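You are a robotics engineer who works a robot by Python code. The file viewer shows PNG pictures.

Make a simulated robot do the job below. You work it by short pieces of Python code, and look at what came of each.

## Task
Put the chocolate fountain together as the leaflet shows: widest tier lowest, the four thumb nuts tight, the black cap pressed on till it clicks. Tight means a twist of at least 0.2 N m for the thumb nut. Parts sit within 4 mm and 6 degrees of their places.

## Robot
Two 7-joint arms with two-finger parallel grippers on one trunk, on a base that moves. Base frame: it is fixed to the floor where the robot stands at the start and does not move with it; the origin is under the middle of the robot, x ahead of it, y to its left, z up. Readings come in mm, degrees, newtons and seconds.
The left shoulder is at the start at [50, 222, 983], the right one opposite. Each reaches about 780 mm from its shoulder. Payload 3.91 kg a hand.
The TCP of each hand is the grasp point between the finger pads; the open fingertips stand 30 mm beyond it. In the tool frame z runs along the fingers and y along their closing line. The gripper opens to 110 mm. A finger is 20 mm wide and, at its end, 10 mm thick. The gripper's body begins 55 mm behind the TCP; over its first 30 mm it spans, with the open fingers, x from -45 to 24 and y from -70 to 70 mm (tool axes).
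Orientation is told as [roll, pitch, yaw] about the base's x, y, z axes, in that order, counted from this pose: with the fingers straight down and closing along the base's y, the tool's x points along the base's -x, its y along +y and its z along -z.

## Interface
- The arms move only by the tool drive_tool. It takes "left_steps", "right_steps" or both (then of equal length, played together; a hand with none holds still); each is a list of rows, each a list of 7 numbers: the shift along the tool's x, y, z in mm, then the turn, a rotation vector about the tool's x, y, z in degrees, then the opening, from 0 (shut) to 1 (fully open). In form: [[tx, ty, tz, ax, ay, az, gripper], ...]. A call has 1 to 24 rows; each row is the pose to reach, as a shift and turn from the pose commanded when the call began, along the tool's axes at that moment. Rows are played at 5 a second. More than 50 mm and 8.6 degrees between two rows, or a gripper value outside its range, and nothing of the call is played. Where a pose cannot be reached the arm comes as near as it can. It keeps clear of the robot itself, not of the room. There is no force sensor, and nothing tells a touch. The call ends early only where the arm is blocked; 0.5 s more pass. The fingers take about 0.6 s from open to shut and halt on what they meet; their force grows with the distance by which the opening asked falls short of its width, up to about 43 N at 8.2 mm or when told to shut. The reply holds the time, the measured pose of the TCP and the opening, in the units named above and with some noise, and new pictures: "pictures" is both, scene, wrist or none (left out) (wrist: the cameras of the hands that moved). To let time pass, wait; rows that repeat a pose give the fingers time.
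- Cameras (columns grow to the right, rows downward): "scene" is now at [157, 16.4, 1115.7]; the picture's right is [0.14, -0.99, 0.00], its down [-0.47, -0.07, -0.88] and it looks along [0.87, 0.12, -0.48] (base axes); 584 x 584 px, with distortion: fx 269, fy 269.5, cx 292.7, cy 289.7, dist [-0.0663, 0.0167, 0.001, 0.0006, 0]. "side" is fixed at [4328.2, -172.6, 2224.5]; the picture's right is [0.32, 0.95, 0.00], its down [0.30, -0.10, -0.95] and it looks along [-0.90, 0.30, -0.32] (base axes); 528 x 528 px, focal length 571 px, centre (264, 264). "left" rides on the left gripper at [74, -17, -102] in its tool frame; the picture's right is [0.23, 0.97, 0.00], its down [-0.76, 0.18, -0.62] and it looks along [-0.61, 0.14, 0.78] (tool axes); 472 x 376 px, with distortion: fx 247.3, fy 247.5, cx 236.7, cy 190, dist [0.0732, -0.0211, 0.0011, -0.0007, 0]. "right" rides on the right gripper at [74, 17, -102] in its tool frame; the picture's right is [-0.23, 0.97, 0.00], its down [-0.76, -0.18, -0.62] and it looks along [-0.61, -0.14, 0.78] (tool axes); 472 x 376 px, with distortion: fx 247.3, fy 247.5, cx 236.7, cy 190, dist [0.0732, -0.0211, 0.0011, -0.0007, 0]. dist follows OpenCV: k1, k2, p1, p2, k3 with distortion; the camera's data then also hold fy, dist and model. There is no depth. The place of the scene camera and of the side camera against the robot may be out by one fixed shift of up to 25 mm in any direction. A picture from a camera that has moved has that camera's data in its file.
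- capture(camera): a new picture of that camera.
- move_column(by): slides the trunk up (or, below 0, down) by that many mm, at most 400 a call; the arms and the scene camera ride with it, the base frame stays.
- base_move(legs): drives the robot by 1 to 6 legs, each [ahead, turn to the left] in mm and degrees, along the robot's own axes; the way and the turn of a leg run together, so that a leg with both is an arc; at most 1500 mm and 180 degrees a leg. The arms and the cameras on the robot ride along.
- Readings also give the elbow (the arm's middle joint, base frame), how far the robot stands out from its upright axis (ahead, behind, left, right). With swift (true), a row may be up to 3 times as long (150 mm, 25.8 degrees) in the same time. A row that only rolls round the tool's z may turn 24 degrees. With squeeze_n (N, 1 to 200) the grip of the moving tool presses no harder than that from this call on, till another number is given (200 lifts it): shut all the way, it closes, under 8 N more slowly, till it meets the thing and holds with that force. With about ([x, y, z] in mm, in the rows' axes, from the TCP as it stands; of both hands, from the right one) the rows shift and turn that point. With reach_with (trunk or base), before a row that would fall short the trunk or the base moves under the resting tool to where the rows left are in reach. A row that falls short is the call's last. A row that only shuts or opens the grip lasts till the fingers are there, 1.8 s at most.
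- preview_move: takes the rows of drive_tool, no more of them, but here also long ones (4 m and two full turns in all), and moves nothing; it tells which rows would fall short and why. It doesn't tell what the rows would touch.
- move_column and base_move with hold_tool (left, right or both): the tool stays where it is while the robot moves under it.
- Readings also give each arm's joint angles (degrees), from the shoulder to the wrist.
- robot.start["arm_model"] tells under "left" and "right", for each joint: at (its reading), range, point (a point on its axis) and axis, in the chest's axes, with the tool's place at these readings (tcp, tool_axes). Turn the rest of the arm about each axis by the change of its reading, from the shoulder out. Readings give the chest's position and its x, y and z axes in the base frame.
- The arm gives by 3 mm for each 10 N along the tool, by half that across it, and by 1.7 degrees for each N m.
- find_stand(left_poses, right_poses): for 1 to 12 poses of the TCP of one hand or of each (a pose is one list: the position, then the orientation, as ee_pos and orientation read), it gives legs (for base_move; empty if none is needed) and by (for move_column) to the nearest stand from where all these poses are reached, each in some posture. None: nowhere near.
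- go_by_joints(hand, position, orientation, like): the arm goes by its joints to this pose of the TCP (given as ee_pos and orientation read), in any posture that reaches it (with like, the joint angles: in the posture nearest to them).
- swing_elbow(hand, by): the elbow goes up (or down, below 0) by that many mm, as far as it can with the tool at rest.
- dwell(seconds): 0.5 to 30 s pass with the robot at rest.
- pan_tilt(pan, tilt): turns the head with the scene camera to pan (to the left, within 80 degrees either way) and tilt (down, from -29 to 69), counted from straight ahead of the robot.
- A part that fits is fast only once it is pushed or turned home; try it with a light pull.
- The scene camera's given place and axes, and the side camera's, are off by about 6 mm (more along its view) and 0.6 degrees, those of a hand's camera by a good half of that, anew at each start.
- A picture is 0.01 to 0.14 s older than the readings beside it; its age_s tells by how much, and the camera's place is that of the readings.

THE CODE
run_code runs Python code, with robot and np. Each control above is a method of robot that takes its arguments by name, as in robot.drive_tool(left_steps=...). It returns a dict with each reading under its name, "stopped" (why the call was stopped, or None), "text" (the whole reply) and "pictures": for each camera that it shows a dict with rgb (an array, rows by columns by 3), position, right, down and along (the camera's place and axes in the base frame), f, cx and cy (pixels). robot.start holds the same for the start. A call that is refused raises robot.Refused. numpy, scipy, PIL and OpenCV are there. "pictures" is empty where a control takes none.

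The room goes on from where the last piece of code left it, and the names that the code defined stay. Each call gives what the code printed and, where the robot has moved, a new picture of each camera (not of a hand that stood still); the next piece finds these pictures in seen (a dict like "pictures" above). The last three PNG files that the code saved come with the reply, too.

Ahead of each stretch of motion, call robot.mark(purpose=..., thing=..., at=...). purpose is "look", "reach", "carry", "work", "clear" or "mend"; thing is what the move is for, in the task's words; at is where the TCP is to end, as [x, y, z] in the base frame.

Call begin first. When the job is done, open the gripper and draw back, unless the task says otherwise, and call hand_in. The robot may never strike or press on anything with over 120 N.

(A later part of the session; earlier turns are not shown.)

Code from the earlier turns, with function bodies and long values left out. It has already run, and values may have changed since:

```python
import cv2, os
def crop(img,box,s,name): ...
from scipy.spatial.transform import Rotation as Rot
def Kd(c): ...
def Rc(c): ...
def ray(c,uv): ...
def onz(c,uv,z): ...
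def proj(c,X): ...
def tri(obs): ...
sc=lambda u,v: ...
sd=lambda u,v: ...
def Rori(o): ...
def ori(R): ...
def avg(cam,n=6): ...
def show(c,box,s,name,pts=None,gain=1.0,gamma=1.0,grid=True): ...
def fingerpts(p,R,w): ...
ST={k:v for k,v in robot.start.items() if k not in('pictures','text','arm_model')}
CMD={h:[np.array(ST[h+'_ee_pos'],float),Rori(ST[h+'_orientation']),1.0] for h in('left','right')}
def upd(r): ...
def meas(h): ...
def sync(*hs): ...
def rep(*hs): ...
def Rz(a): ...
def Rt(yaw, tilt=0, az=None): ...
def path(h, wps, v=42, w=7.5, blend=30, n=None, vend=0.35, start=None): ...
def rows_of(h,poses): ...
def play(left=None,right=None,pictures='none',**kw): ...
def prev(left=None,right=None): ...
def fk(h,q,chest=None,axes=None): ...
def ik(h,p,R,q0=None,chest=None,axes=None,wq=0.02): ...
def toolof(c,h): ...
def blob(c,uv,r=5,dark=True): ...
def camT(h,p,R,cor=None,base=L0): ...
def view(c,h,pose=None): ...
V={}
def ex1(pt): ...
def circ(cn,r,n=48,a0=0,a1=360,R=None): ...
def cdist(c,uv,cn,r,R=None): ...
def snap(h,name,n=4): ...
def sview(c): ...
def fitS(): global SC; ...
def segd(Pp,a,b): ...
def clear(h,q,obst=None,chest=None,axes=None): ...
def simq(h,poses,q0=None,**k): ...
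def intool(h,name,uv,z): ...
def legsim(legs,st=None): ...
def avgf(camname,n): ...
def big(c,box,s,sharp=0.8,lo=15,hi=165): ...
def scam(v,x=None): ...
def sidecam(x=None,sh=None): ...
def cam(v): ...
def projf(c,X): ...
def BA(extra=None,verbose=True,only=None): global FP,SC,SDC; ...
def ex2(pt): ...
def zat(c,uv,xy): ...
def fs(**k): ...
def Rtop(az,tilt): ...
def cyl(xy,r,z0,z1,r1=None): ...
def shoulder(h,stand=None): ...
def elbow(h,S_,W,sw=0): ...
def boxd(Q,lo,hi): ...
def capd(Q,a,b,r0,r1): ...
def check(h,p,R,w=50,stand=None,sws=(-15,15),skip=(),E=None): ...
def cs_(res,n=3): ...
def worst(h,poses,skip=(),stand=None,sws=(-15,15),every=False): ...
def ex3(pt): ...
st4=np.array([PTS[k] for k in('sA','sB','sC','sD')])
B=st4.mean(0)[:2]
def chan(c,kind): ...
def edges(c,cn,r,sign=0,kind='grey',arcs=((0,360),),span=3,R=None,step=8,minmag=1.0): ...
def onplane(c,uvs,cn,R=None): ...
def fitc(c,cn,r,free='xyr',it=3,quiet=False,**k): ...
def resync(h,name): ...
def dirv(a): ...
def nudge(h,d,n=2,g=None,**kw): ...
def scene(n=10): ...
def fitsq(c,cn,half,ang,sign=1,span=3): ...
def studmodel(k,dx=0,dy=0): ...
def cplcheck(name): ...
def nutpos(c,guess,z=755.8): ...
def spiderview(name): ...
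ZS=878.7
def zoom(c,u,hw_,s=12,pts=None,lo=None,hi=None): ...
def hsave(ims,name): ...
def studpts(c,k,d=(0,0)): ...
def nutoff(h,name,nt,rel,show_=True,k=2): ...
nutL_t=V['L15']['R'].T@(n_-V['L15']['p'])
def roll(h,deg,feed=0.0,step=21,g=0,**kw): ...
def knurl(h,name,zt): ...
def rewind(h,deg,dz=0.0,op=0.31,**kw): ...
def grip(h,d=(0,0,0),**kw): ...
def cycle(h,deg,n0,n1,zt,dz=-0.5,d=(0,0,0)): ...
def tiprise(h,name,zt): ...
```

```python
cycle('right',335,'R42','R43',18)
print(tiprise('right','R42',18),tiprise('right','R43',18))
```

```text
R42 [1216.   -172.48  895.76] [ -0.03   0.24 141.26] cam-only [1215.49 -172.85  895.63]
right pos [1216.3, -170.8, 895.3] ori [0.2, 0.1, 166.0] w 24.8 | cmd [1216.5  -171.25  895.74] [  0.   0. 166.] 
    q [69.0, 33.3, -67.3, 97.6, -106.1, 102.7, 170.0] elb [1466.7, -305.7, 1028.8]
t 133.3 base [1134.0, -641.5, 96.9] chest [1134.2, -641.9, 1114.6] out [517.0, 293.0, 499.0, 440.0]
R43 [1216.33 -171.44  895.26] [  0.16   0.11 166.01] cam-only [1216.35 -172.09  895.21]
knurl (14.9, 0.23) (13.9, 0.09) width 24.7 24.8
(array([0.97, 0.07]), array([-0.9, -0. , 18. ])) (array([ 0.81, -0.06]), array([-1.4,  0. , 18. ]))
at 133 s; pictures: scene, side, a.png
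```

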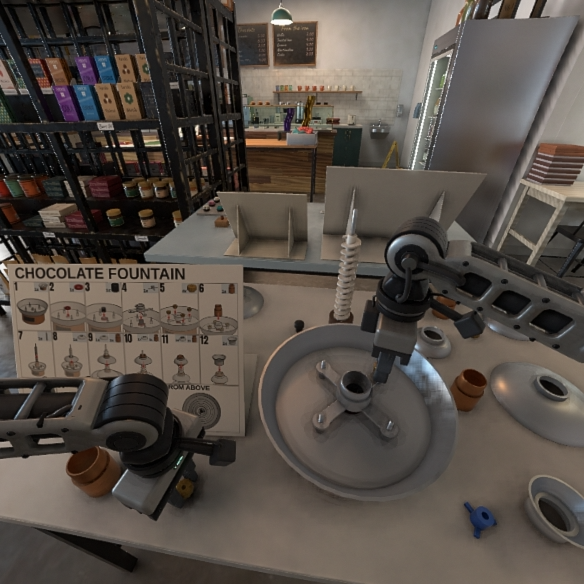

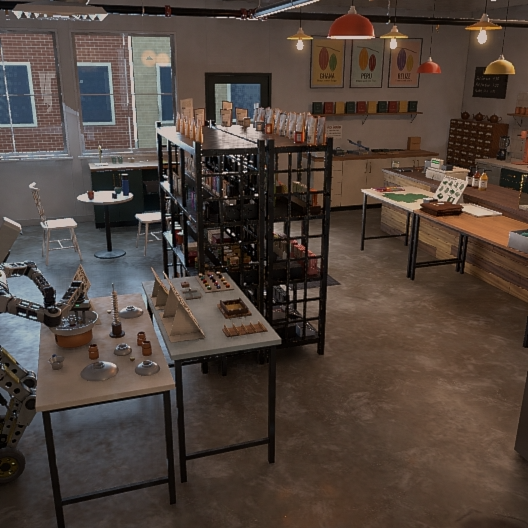

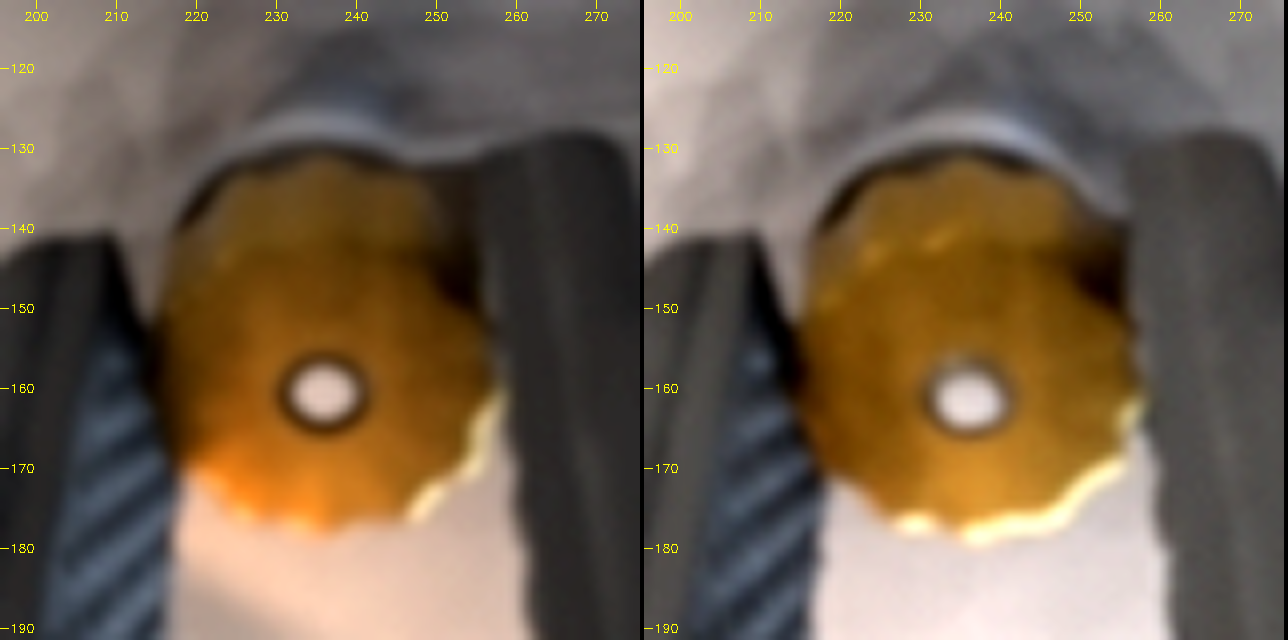

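```python
cycle('right',335,'R44','R45',18)
print(tiprise('right','R44',18),tiprise('right','R45',18))
```

```text
R44 [1215.56 -171.92  895.78] [  0.05   0.08 141.28] cam-only [1214.73 -172.95  896.07]
right pos [1216.0, -170.7, 894.8] ori [0.1, 0.2, 166.2] w 25.2 | cmd [1216.5  -171.25  895.24] [  0.   0. 166.] 
    q [69.3, 33.4, -68.0, 97.5, -105.9, 102.0, 169.8] elb [1467.7, -302.4, 1032.5]
t 141.6 base [1134.0, -641.5, 96.9] chest [1134.2, -641.6, 1115.4] out [517.0, 293.0, 499.0, 440.0]
R45 [1215.22 -171.23  894.71] [  0.09   0.2  166.24] cam-only [1214.43 -171.77  894.63]
knurl (19.6, 0.14) (14.0, 0.07) width 24.9 25.2
(array([0.68, 0.39]), array([-1.4, -0. , 18. ])) (array([0.74, 0.01]), array([-1.3, -0. , 18. ]))
at 142 s; pictures: scene, side, a.png
```

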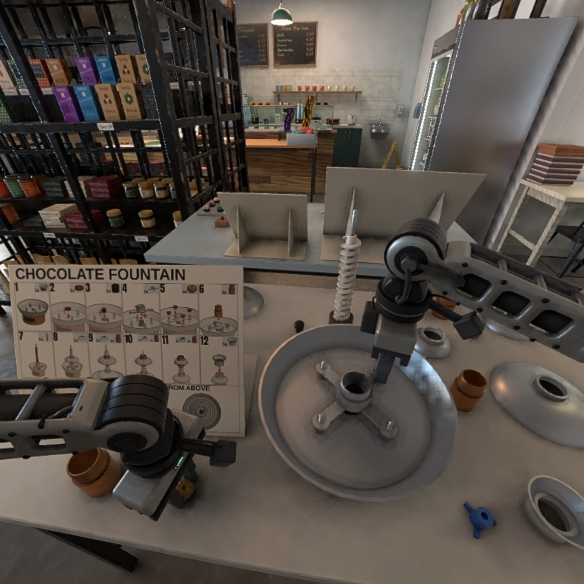

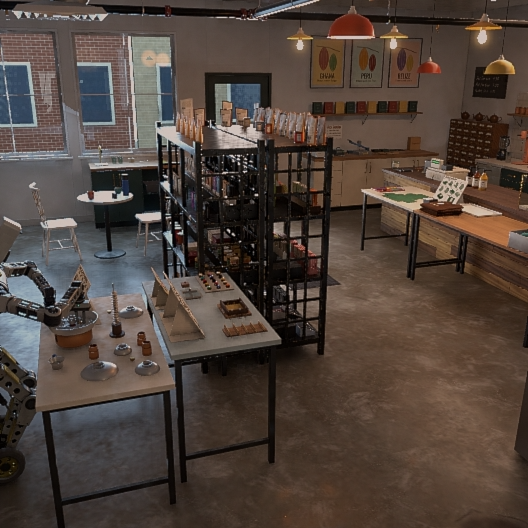

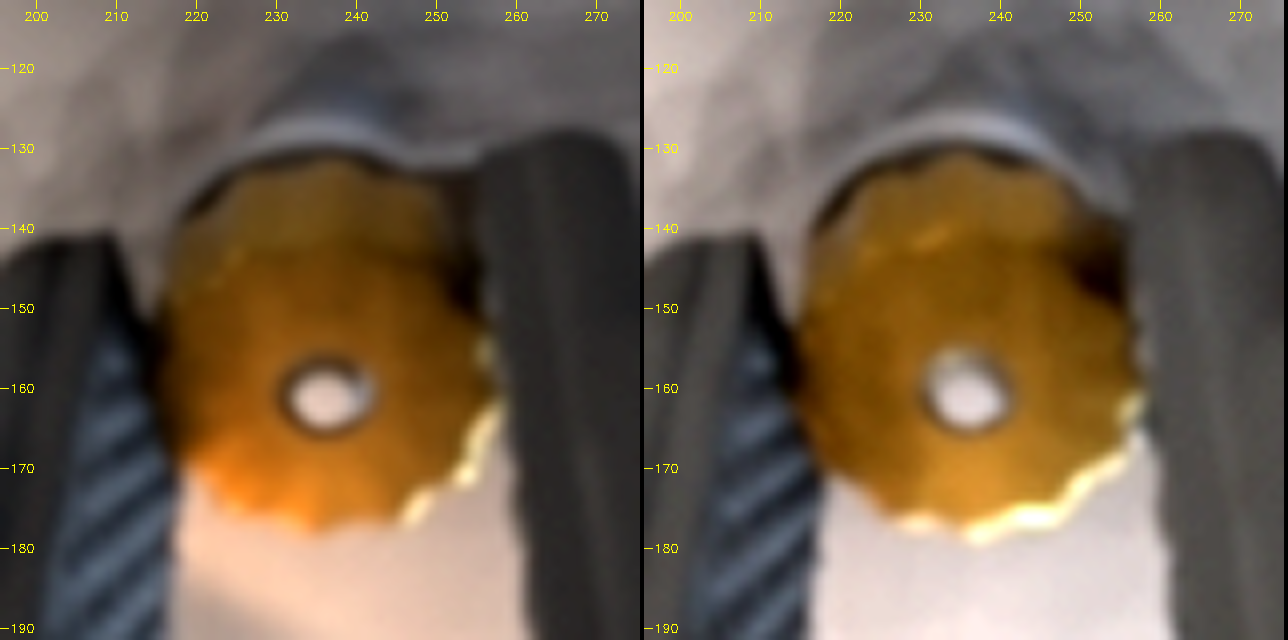

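```python
rewind('right',45,0,squeeze_n=200);grip('right');rep('right');snap('right','R46',12);k0=knurl('right','R46',18)
roll('right',45,0,step=12);rep('right');snap('right','R47',12);print(k0,knurl('right','R47',18))
hsave([zoom(cam(n),(236,155),30,10) for n in('R45','R46','R47')],'a.png')
s=scene(10);show(s,(305,340,415,450),6,'b.png',np.concatenate([studpts(s,k) for k in range(4)]),gamma=.8)
```

```text
right pos [1216.0, -172.6, 894.8] ori [0.3, 0.2, -148.9] w 24.4 | cmd [1216.5  -171.25  895.24] [   0.    0. -149.] 
    q [71.6, 34.0, -71.2, 97.4, -104.1, 100.2, 125.5] elb [1468.5, -300.5, 1041.4]
t 143.4 base [1134.0, -641.5, 96.9] chest [1134.4, -641.5, 1115.4] out [517.0, 293.0, 499.0, 442.0]
R46 [1216.48 -171.97  894.74] [   0.28    0.24 -148.85] cam-only [1216.96 -171.34  894.67]
right pos [1215.1, -171.3, 895.5] ori [0.0, 0.0, 166.9] w 24.4 | cmd [1216.5  -171.25  895.24] [  0.   0. 166.] 
    q [69.1, 33.2, -67.8, 97.6, -106.3, 102.3, 169.3] elb [1467.9, -303.1, 1029.3]
t 144.6 base [1133.9, -641.4, 96.9] chest [1134.2, -641.3, 1115.4] out [517.0, 293.0, 499.0, 439.0]
R47 [1214.08 -171.78  894.73] [  0.05   0.12 166.91] cam-only [1213.05 -172.26  893.96]
(23.8, 0.14) (20.6, 0.04)
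at 145 s; pictures: scene, side, a.png, b.png
```

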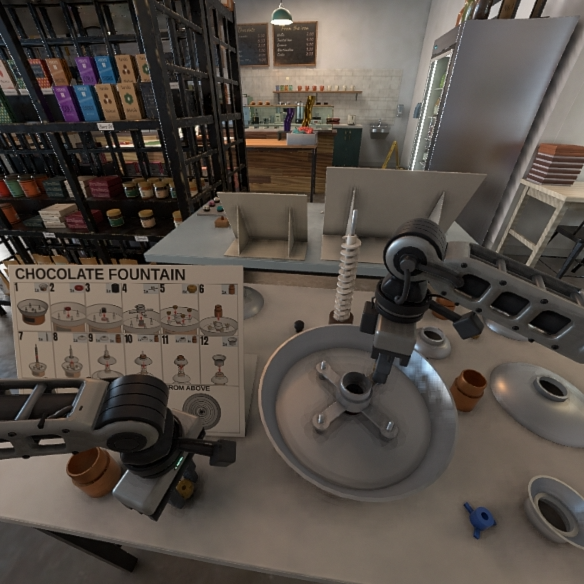

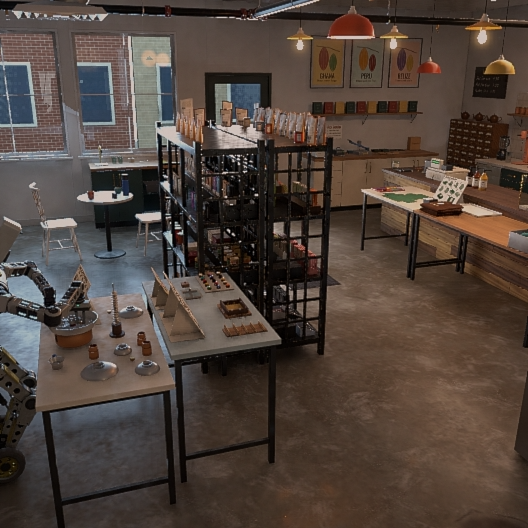

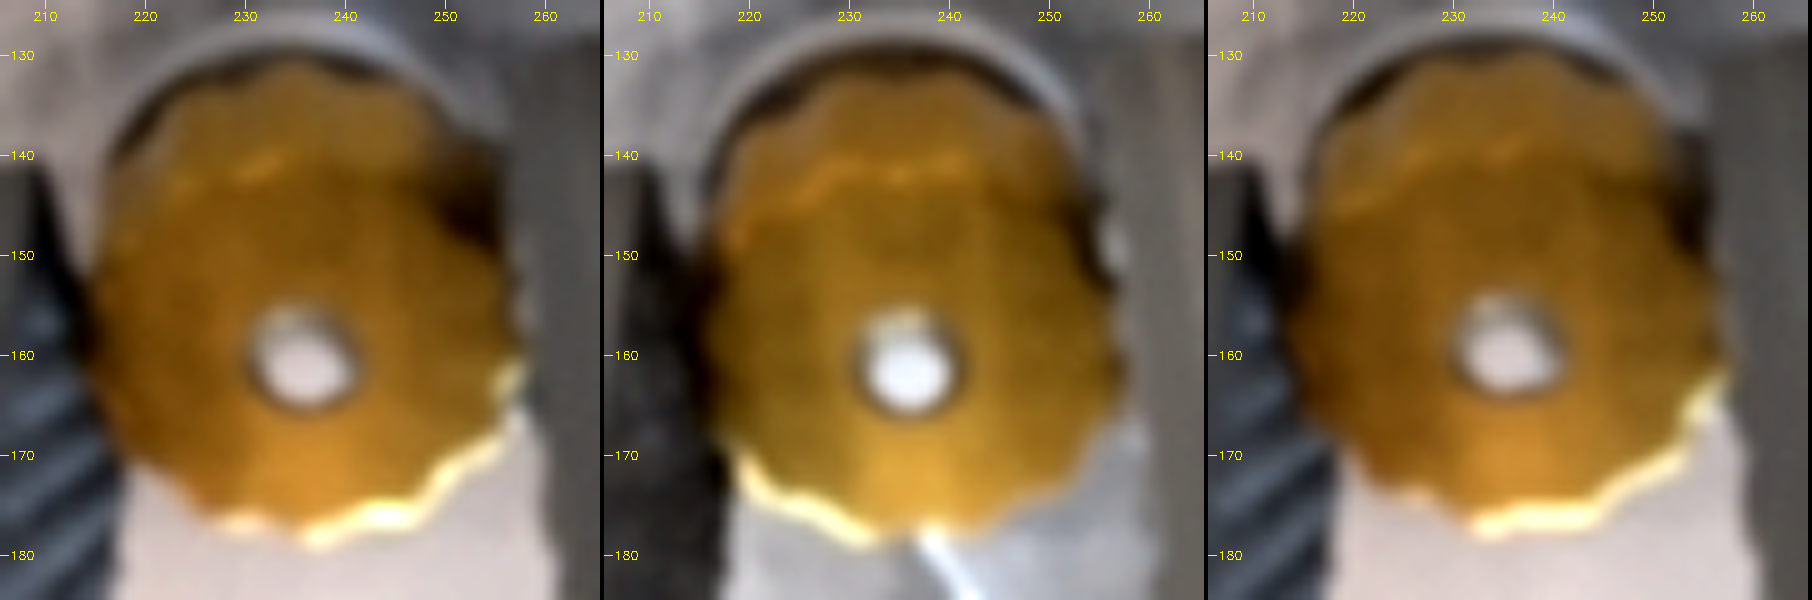

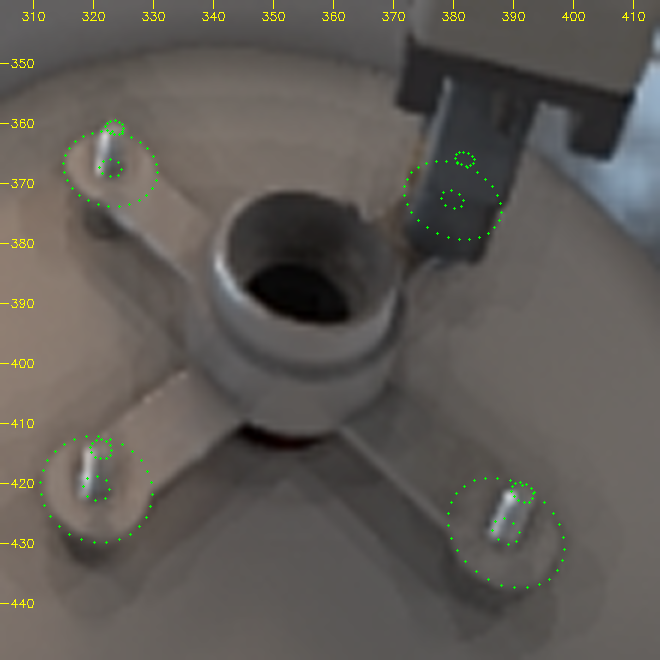

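```python
robot.mark(purpose='clear',thing='thumb nut',at=[1430,-300,1025])
p0,R,_=CMD['right'];play(right=[(p0,R,0.31)])
resync('right','R47');CMD['right'][2]=0.31;resync('left','L15');CMD['left'][2]=0
y0=ori(CMD['right'][1])[2]
Rp=path('right',[([1216,-171,935],Rt(y0),0.33),([1300,-220,985],Rt(y0+35),0.4),([1430,-300,1020],Rt(y0+105),0.4)],v=40,w=7.8,blend=20)
tg=np.array([*st4[0,:2],ZS+nutL_t[2]+14.3+28])
Lp=path('left',[([925,-339,830],Rt(170),0),([935,-335,930],Rt(172),0),([1060,-290,965],Rt(176),0),(tg+[-4,-2,18],Rt(178),0),(tg,Rt(178),0)],v=30,blend=22)
Lp=[Lp[0]]*0+Lp
N=max(len(Lp),len(Rp));Lp=Lp+[Lp[-1]]*(N-len(Lp));Rp=Rp+[Rp[-1]]*(N-len(Rp))
print(N,[round(float(np.linalg.norm(a[0]-b[0]))) for a,b in zip(Lp,Rp)])
worst('right',Rp,sws=(-25,10),skip=['nutD','studs']);worst('left',Lp,sws=(-10,10),skip=['nutA']);r=prev(Lp,Rp)
robot.mark(purpose='carry',thing='thumb nut (right hand draws back)',at=[1122,-265,900])
if 'every row' in r['text']:
    r=play(left=Lp,right=Rp);rep()
    c=snap('left','L16',16)
    hb,rh,E=fitc(c,[*B,891.7],19.5,sign=1,span=3,free='xy')
    hsave([zoom(c,proj(c,[[*st4[0,:2],868]]),22,14,studpts(c,0)),zoom(c,proj(c,[[*B,891]]),60,5,E)],'a.png')
```

```text
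16 [357, 362, 365, 370, 376, 378, 362, 346, 330, 314, 300, 288, 284, 298, 313, 320]
d 293..416 pitch 120 | spider:fing 11@0 bowl:fing 49@0 auger:body 99@0 tubeC:fing 159@0 holder:fing 164@0
d 284..414 pitch 101 | spider:fing 27@13 bowl:cam 29@0 studs:fing 35@13 bowl:fing 44@8 leaf:body 58@0
PREVIEW every row is in reach
left pos [1119.7, -268.8, 942.2] ori [0.0, 0.2, 178.0] w 24.7 | cmd [1122.34 -265.01  941.11] [  0.   0. 178.] 
    q [90.0, 10.4, -86.6, 99.3, 90.5, -93.2, 169.9] elb [839.6, -328.6, 1112.8]
right pos [1430.8, -302.7, 1020.4] ori [-0.1, 0.2, -88.7] w 43.4 | cmd [1430. -300. 1020.] [  0.     0.   -88.09] 
    q [86.2, 85.5, -64.2, 128.9, -76.1, 106.9, 51.3] elb [1635.4, -488.1, 1117.8]
t 148.7 base [1134.0, -641.5, 96.9] chest [1134.3, -639.8, 1114.8] out [431.0, 293.0, 304.0, 581.0]
L16 [1120.15 -267.9   942.35] [ -0.01   0.18 177.93] cam-only [1120.6  -267.    942.49]
circle [1169.37 -216.62  891.7 ] r 19.50 n 29 rms 0.08
at 149 s; pictures: scene, right, left, side, a.png
```

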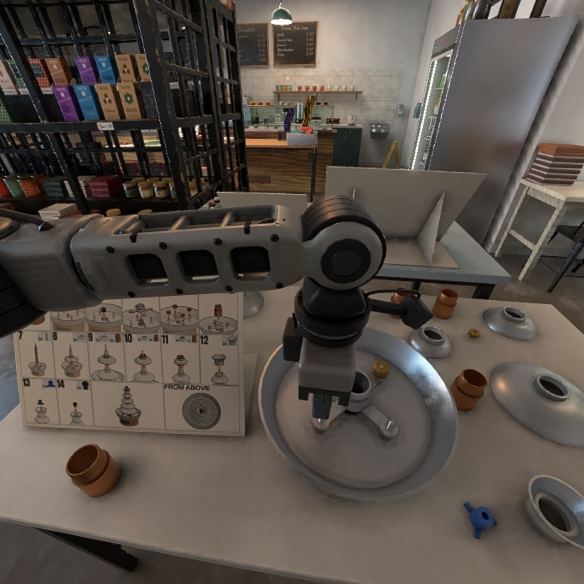

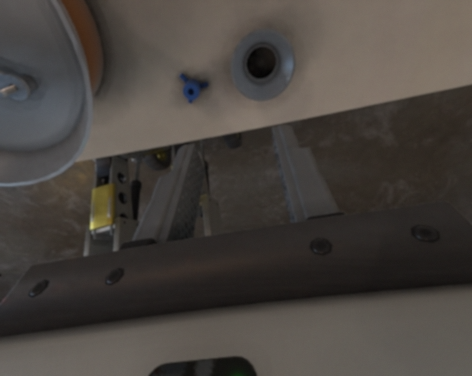

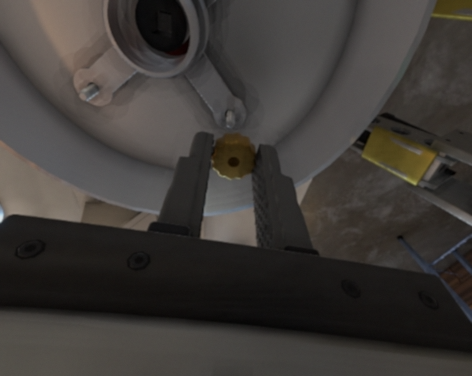

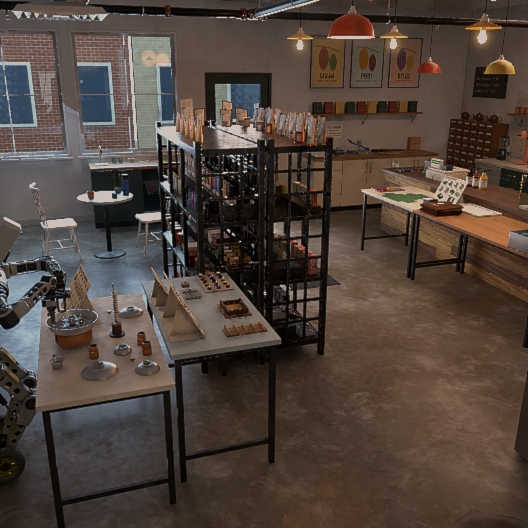

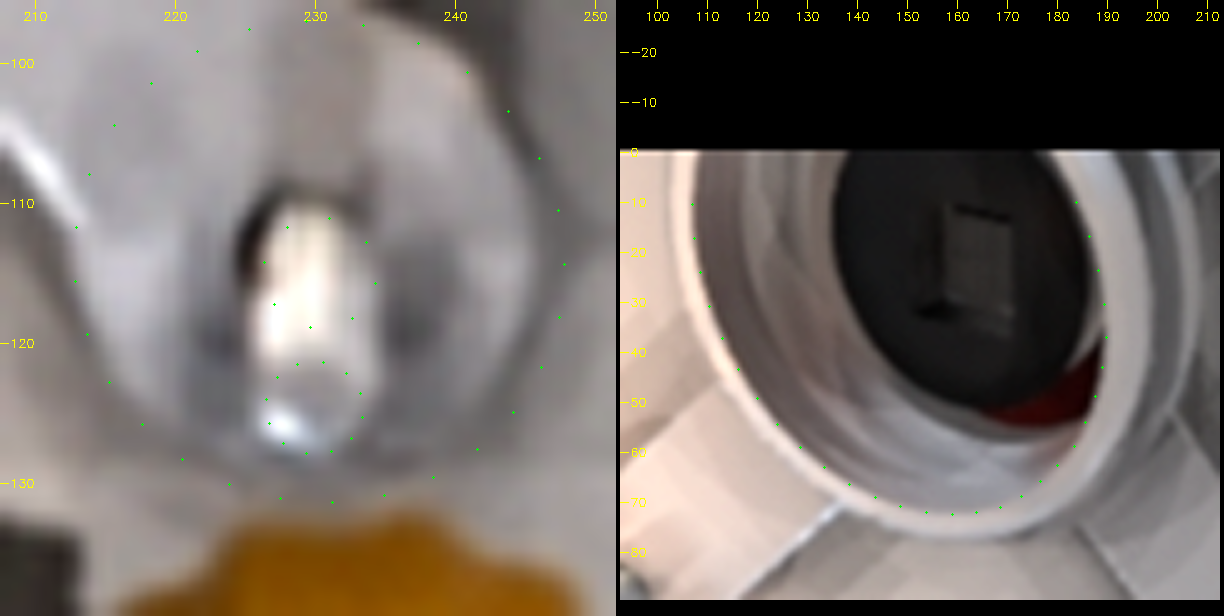

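```python
snap('right','R48',8)
c=cam('L16');v=V['L16'];sA=onz(c,(230.0,124.1),ZS);nb_=v['p']+v['R']@(nutL_t+[0,0,14.3]);print(sA,nb_)
relA=sA[:2]-hb[:2];d=sA-nb_+[0,0,2.5]
p0=CMD['left'][0].copy();R=CMD['left'][1]
r=play(left=[(p0+[d[0],d[1],d[2]*f],R,0) for f in(.25,.55,.8,.93,1)]);rep('left')
off,nb_=nutoff('left','L17',nutL_t,relA,k=0)
c=cam('L17')
hsave([zoom(cam('L16'),proj(cam('L16'),[[*st4[3,:2],870]]),24,11,studpts(cam('L16'),3)),zoom(c,proj(c,[[*st4[3,:2],870]]),24,11,studpts(c,3)),zoom(c,(233,140),30,9,studpts(c,0))],'a.png')
```

```text
R48 [1430.53 -303.45 1020.27] [ -0.07   0.2  -88.72] cam-only [1430.26 -304.19 1020.15]
[1122.73 -264.99  878.7 ] [1120.29 -267.96  907.94]
left pos [1122.6, -263.8, 913.7] ori [0.0, 0.2, 178.0] w 24.7 | cmd [1124.77 -262.04  914.37] [  0.   0. 178.] 
    q [88.1, 9.8, -89.8, 97.9, 88.2, -90.0, 169.0] elb [841.4, -329.2, 1104.9]
t 149.9 base [1134.0, -641.5, 96.9] chest [1134.2, -639.7, 1114.5] out [435.0, 293.0, 299.0, 581.0]
L17 [1123.2  -263.14  914.13] [ -0.01   0.23 177.96] cam-only [1123.79 -262.49  914.56]
circle [1169.73 -216.87  891.7 ] r 19.50 n 34 rms 0.23
nut bottom [1123.37 -263.21  879.73] offset to go [-0.29 -2.01]
nut in tool [ 0.03  0.06 20.11]
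at 150 s; pictures: scene, left, side, a.png
```

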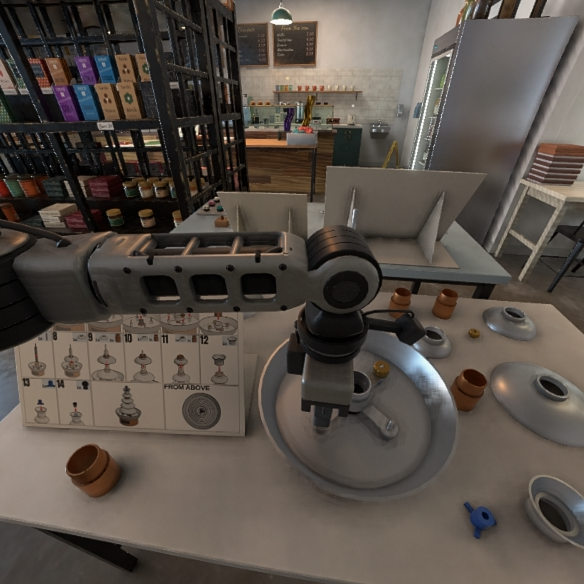

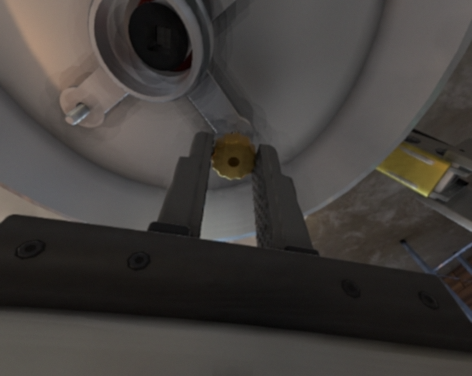

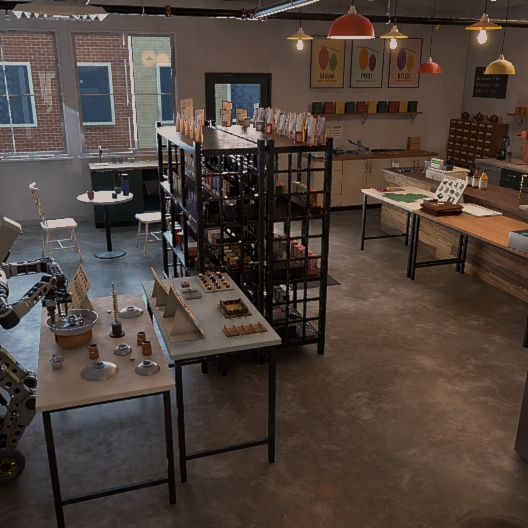

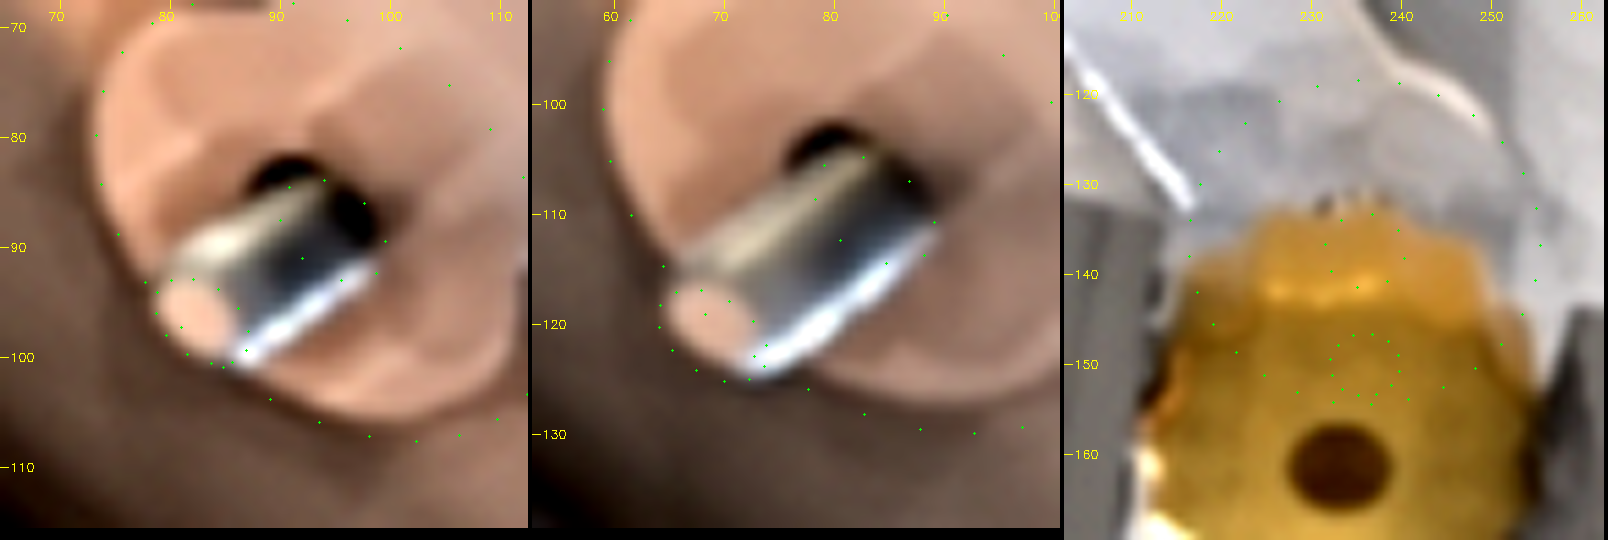

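```python
nudge('left',[-0.3,-1.7,0],n=1)
off,nb_=nutoff('left','L18',nutL_t,relA,k=0)
if np.linalg.norm(off)<1.0:
    robot.mark(purpose='work',thing='thumb nut',at=[1122,-265,896])
    p0=CMD['left'][0].copy();R=CMD['left'][1]
    r=play(left=[(p0+[off[0]*.6,off[1]*.6,-z],R,0) for z in(0.5,2,3.5,5.5)]);rep('left')
    off,nb_=nutoff('left','L19',nutL_t,relA,k=0)
```

```text
L18 [1123.34 -265.24  915.67] [ -0.02   0.23 177.9 ] cam-only [1123.18 -264.48  915.55]
circle [1169.19 -216.52  891.7 ] r 19.50 n 34 rms 0.21
nut bottom [1123.52 -265.3   881.27] offset to go [-0.97  0.42]
nut in tool [ 0.03  0.06 20.11]
at 150 s; pictures: scene, side, a.png
```

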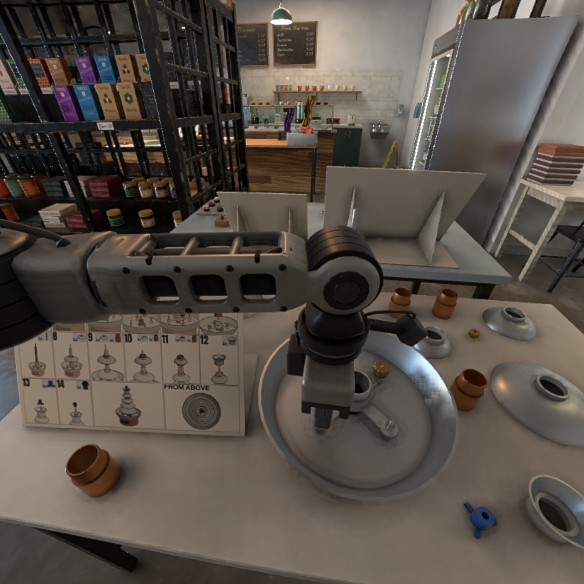

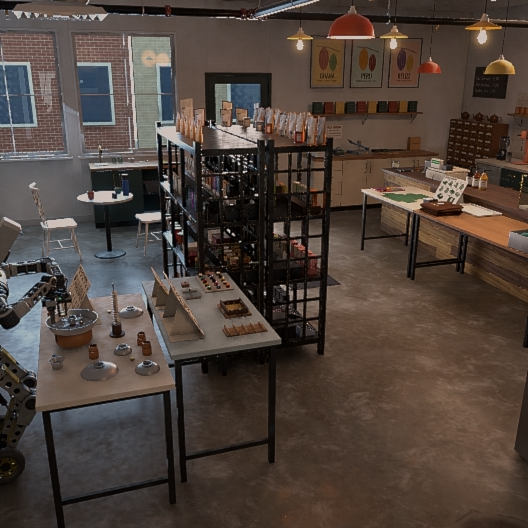

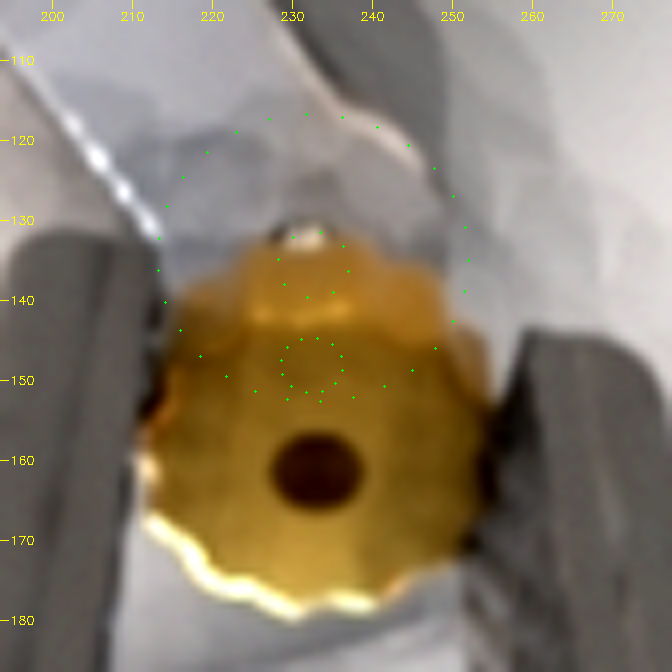

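```python
robot.mark(purpose='work',thing='thumb nut',at=[1122,-265,896])
p0=CMD['left'][0].copy();R=CMD['left'][1]
r=play(left=[(p0+[-0.6,0.3,-z],R,0) for z in(0.5,2,3.5,5,6.5)]);rep('left')
off,nb_=nutoff('left','L19',nutL_t,relA,k=0)
```

```text
left pos [1122.1, -265.8, 908.4] ori [0.2, -0.2, 178.0] w 24.7 | cmd [1123.87 -263.44  907.87] [  0.   0. 178.] 
    q [87.6, 9.7, -90.3, 98.1, 87.6, -89.8, 169.4] elb [842.1, -329.1, 1100.8]
t 151.6 base [1133.9, -641.5, 96.9] chest [1134.0, -639.7, 1114.4] out [433.0, 293.0, 298.0, 581.0]
L19 [1122.95 -264.92  908.9 ] [  0.11  -0.13 177.93] cam-only [1123.8  -264.04  909.39]
circle [1169.46 -216.57  891.7 ] r 19.50 n 34 rms 0.30
nut bottom [1122.9  -265.05  874.49] offset to go [-0.08  0.12]
nut in tool [ 0.02  0.04 20.11]
at 152 s; pictures: scene, left, side, a.png
```

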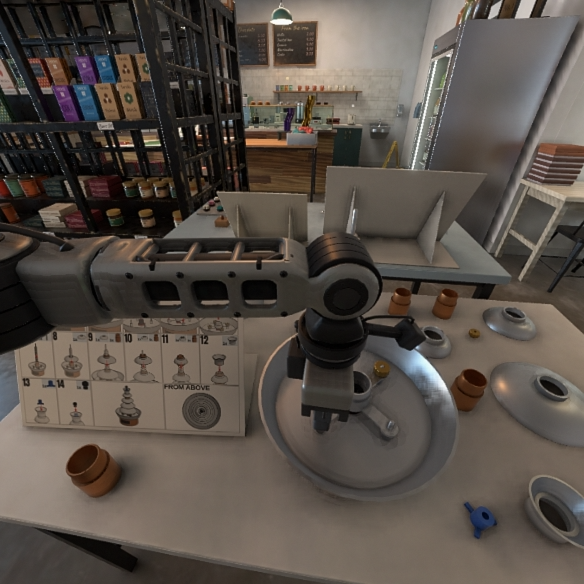

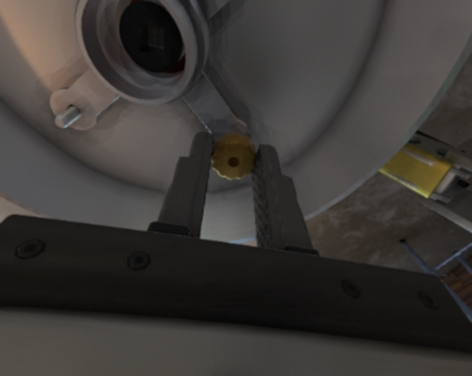

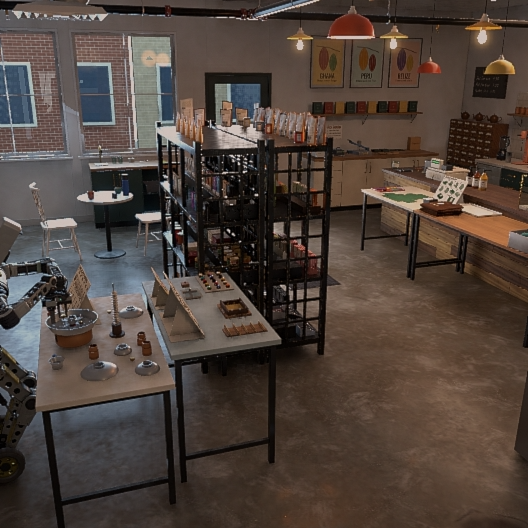

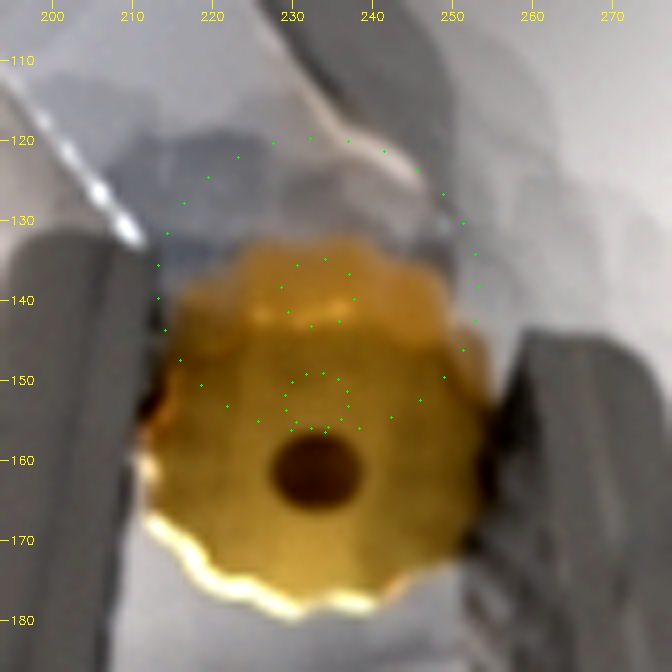

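```python
p0=CMD['left'][0].copy();R=CMD['left'][1]
r=play(left=[(p0+[0,0,-z],R,0) for z in(3,6,8.5,10.5)]);rep('left');snap('left','L20',8)
roll('left',337,1.2,step=22.5);rep('left');snap('left','L21',8)
print(tiprise('left','L20',20.1),tiprise('left','L21',20.1))
hsave([zoom(cam(n),(233,155),30,10) for n in('L20','L21')],'a.png')
```

```text
left pos [1121.5, -265.5, 900.2] ori [0.2, -0.2, 177.9] w 24.7 | cmd [1123.87 -263.44  897.37] [  0.   0. 178.] 
    q [86.7, 9.8, -91.0, 97.9, 86.7, -89.1, 169.1] elb [841.8, -329.1, 1096.7]
t 152.6 base [1133.9, -641.5, 96.9] chest [1134.6, -641.3, 1112.9] out [434.0, 293.0, 300.0, 581.0]
L20 [1121.81 -265.35  900.83] [  0.18  -0.1  177.92] cam-only [1122.11 -265.2   901.46]
left pos [1122.3, -266.6, 899.2] ori [0.0, -0.2, -159.0] w 24.7 | cmd [1123.87 -263.44  896.17] [   0.    0. -159.] 
    q [90.6, 9.5, -94.5, 98.0, 90.0, -85.8, -167.6] elb [842.6, -329.7, 1110.4]
t 156.1 base [1133.9, -641.4, 96.9] chest [1133.9, -641.6, 1110.6] out [434.0, 293.0, 301.0, 581.0]
L21 [1122.38 -265.99  899.95] [  -0.01   -0.26 -159.07] cam-only [1122.46 -265.39  900.7 ]
Traceback (most recent call last):
  File "code79", line 8, in tiprise
    c2=dict(c,rgb=np.dstack([im[...,2]]*3));st_,rs,_=fitc(c2,X,2.4,sign=-1,span=1.5,step=15,quiet=True,arcs=((90,270),),free='xy')
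                                                     ~~~~^^^^^^^^^^^^^^^^^^^^^^^^^^^^^^^^^^^^^^^^^^^^^^^^^^^^^^^^^^^^^^^^^^^^^^^^^
  File "code42", line 34, in fitc
    s=least_squares(f,np.zeros(len(free)),loss='soft_l1',f_scale=.2);cn,r=un(s.x)
  File "code42", line 33, in f
    c_,r_=un(x);return np.linalg.norm(onplane(c,E,c_,R)-c_,axis=1)-r_
                                      ~~~~~~~^^^^^^^^^^
  File "code42", line 24, in onplane
    p=cv2.undistortPointsIter(np.array(uvs,float)[:,None],K,d,None,None,(cv2.TERM_CRITERIA_COUNT|cv2.TERM_CRITERIA_EPS,30,1e-9))[:,0]
      ~~~~~~~~~~~~~~~~~~~~~~~^^^^^^^^^^^^^^^^^^^^^^^^^^^^^^^^^^^^^^^^^^^^^^^^^^^^^^^^^^^^^^^^^^^^^^^^^^^^^^^^^^^^^^^^^^^^^^^^^^^
cv2.error: OpenCV(4.12.0) /io/opencv/modules/core/src/matrix_expressions.cpp:24: error: (-5:Bad argument) Matrix operand is an empty matrix. in function 'checkOperandsExist'
at 156 s; pictures: scene, left, side
```

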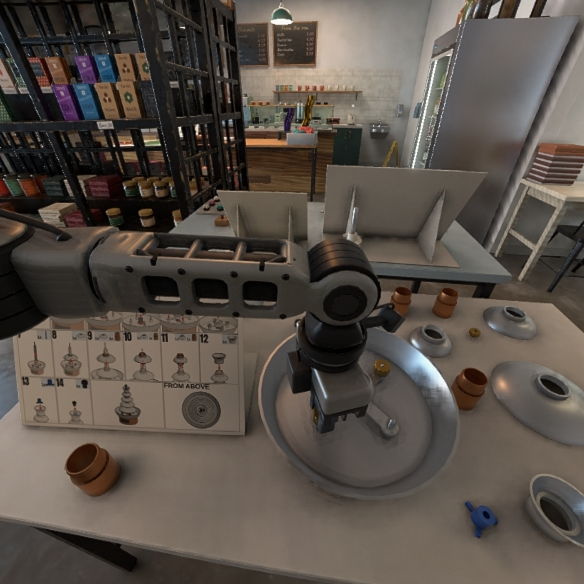

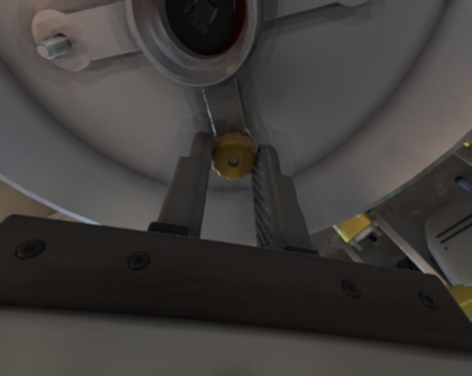

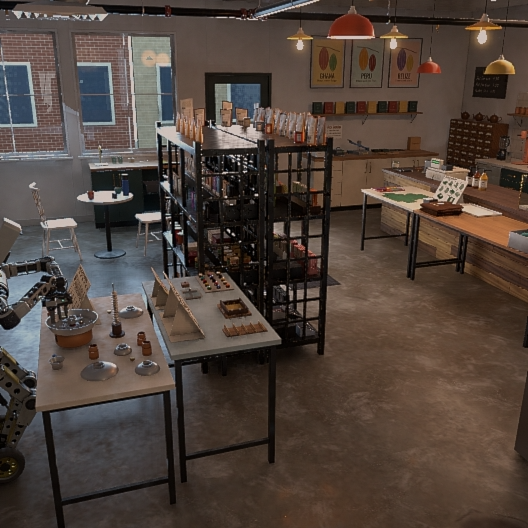

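```python
def regrip(h,deg,dz=0.0,op=0.31,**kw):
    p0,R,_=CMD[h];n=int(np.ceil(abs(deg)/23));f=np.arange(1,n+1)/n
    rows=[[0,0,0,0,0,0,op]]+[[0,0,float(dz*t),0,0,float(-deg*t),op] for t in f];rows.append(rows[-1][:6]+[0])
    r=upd(robot.drive_tool(**{h+'_steps':rows},pictures='none',**kw))
    CMD[h]=[p0+dz*R[:,2],R@Rot.from_euler('z',-deg,degrees=True).as_matrix(),0]
    if r.get('stopped'): print(r['text'])
    return r
def twist(h): return round(float(np.degrees(Rot.from_matrix(meas(h)[1].T@CMD[h][1]).as_rotvec()[2])),2)
names=['L21']
for i in range(3):
    regrip('left',337,-0.6);w0=ST['left_width'];roll('left',337,1.0,step=22.5)
    print(i,'w',w0,ST['left_width'],'pos',ST['left_ee_pos'],'twist',twist('left'),'j7',ST['left_joint angles'][6])
    snap('left','LA%d'%i,6);names.append('LA%d'%i)
hsave([zoom(cam(n),(233,157),28,8) for n in names],'a.png')
```

```text
0 w 24.2 24.2 pos [1121.9, -265.4, 895.5] twist -0.1 j7 -167.7
LA0 [1122.59 -264.69  895.43] [  -0.05   -0.07 -159.16] cam-only [1123.28 -263.98  895.35]
1 w 24.2 23.8 pos [1122.0, -264.7, 896.3] twist -0.2 j7 -167.8
LA1 [1122.84 -264.24  896.47] [  -0.03   -0.11 -159.23] cam-only [1123.68 -263.79  896.64]
2 w 24.7 24.7 pos [1122.6, -264.7, 895.1] twist -0.3 j7 -167.7
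LA2 [1122.85 -264.32  894.98] [   0.04    0.11 -159.33] cam-only [1123.1  -263.94  894.86]
at 180 s; pictures: scene, left, side, a.png
```

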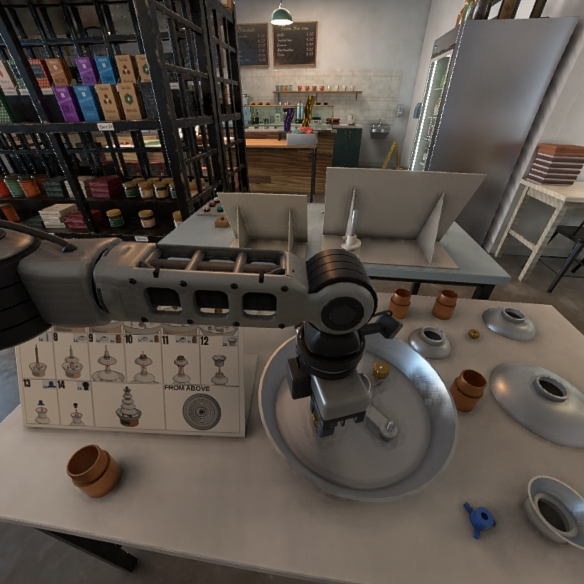

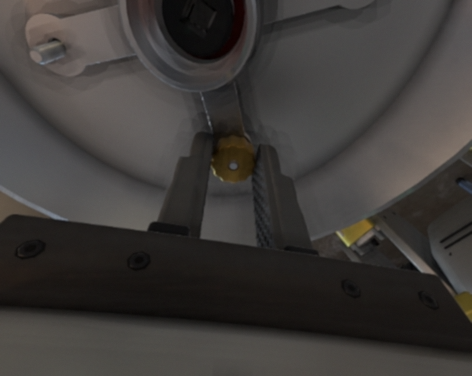

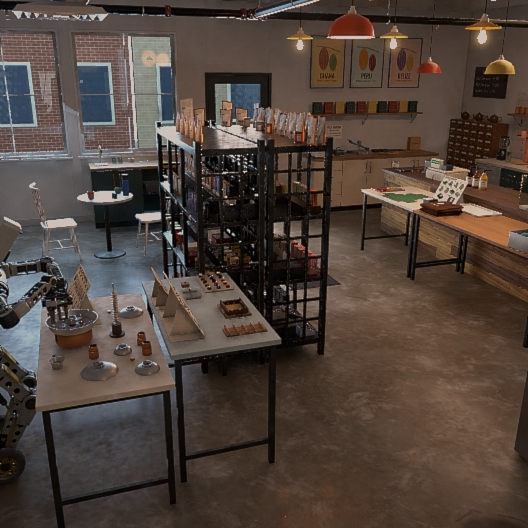

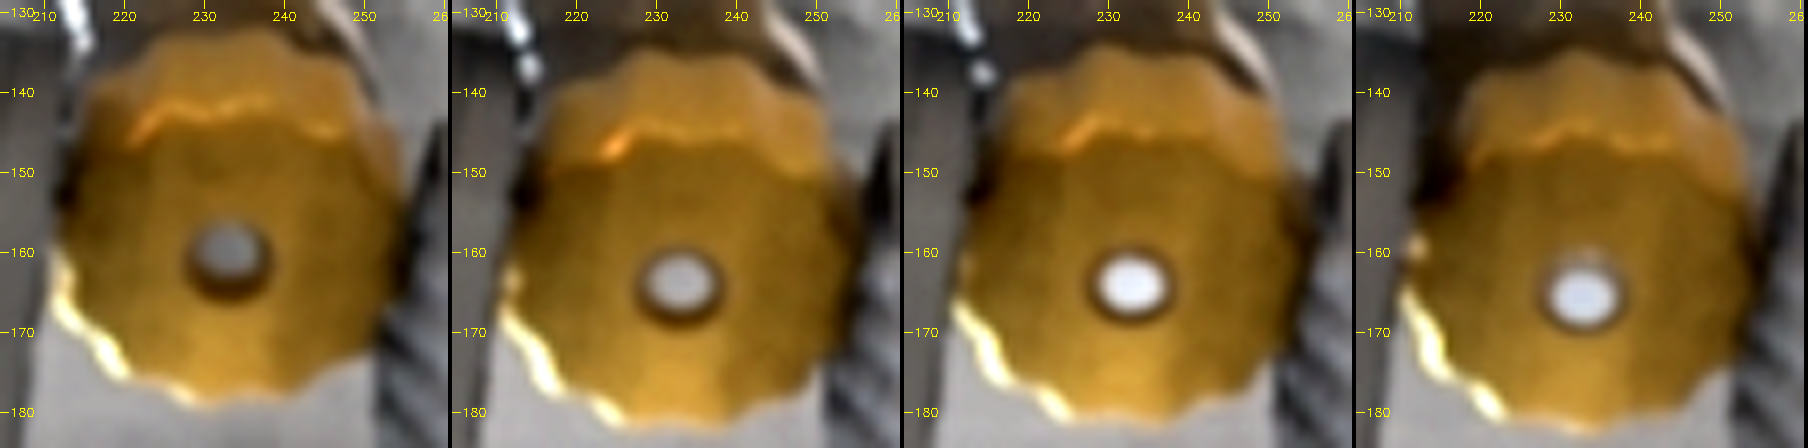

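```python
regrip('left',165,-0.3);w0=ST['left_width'];snap('left','LA3',8);roll('left',165,0.3,step=17)
print('w',w0,ST['left_width'],'pos',ST['left_ee_pos'],'twist',twist('left'),'j7',ST['left_joint angles'][6]);snap('left','LA4',8)
print(knurl('left','LA2',17),knurl('left','LA3',17),knurl('left','LA4',17))
hsave([zoom(cam(n),(233,157),28,10) for n in('LA2','LA3','LA4')],'a.png')
```

```text
LA3 [1121.99 -264.98  895.12] [-0.18 -0.    6.1 ] cam-only [1121.59 -265.17  895.14]
w 23.8 23.9 pos [1123.8, -264.2, 894.2] twist 0.6 j7 -166.9
LA4 [1124.   -264.02  894.33] [   0.03    0.02 -158.44] cam-only [1124.2  -263.83  894.46]
(13.6, 0.18) (1.6, 0.16) (23.0, 0.15)
at 185 s; pictures: scene, side, a.png
```

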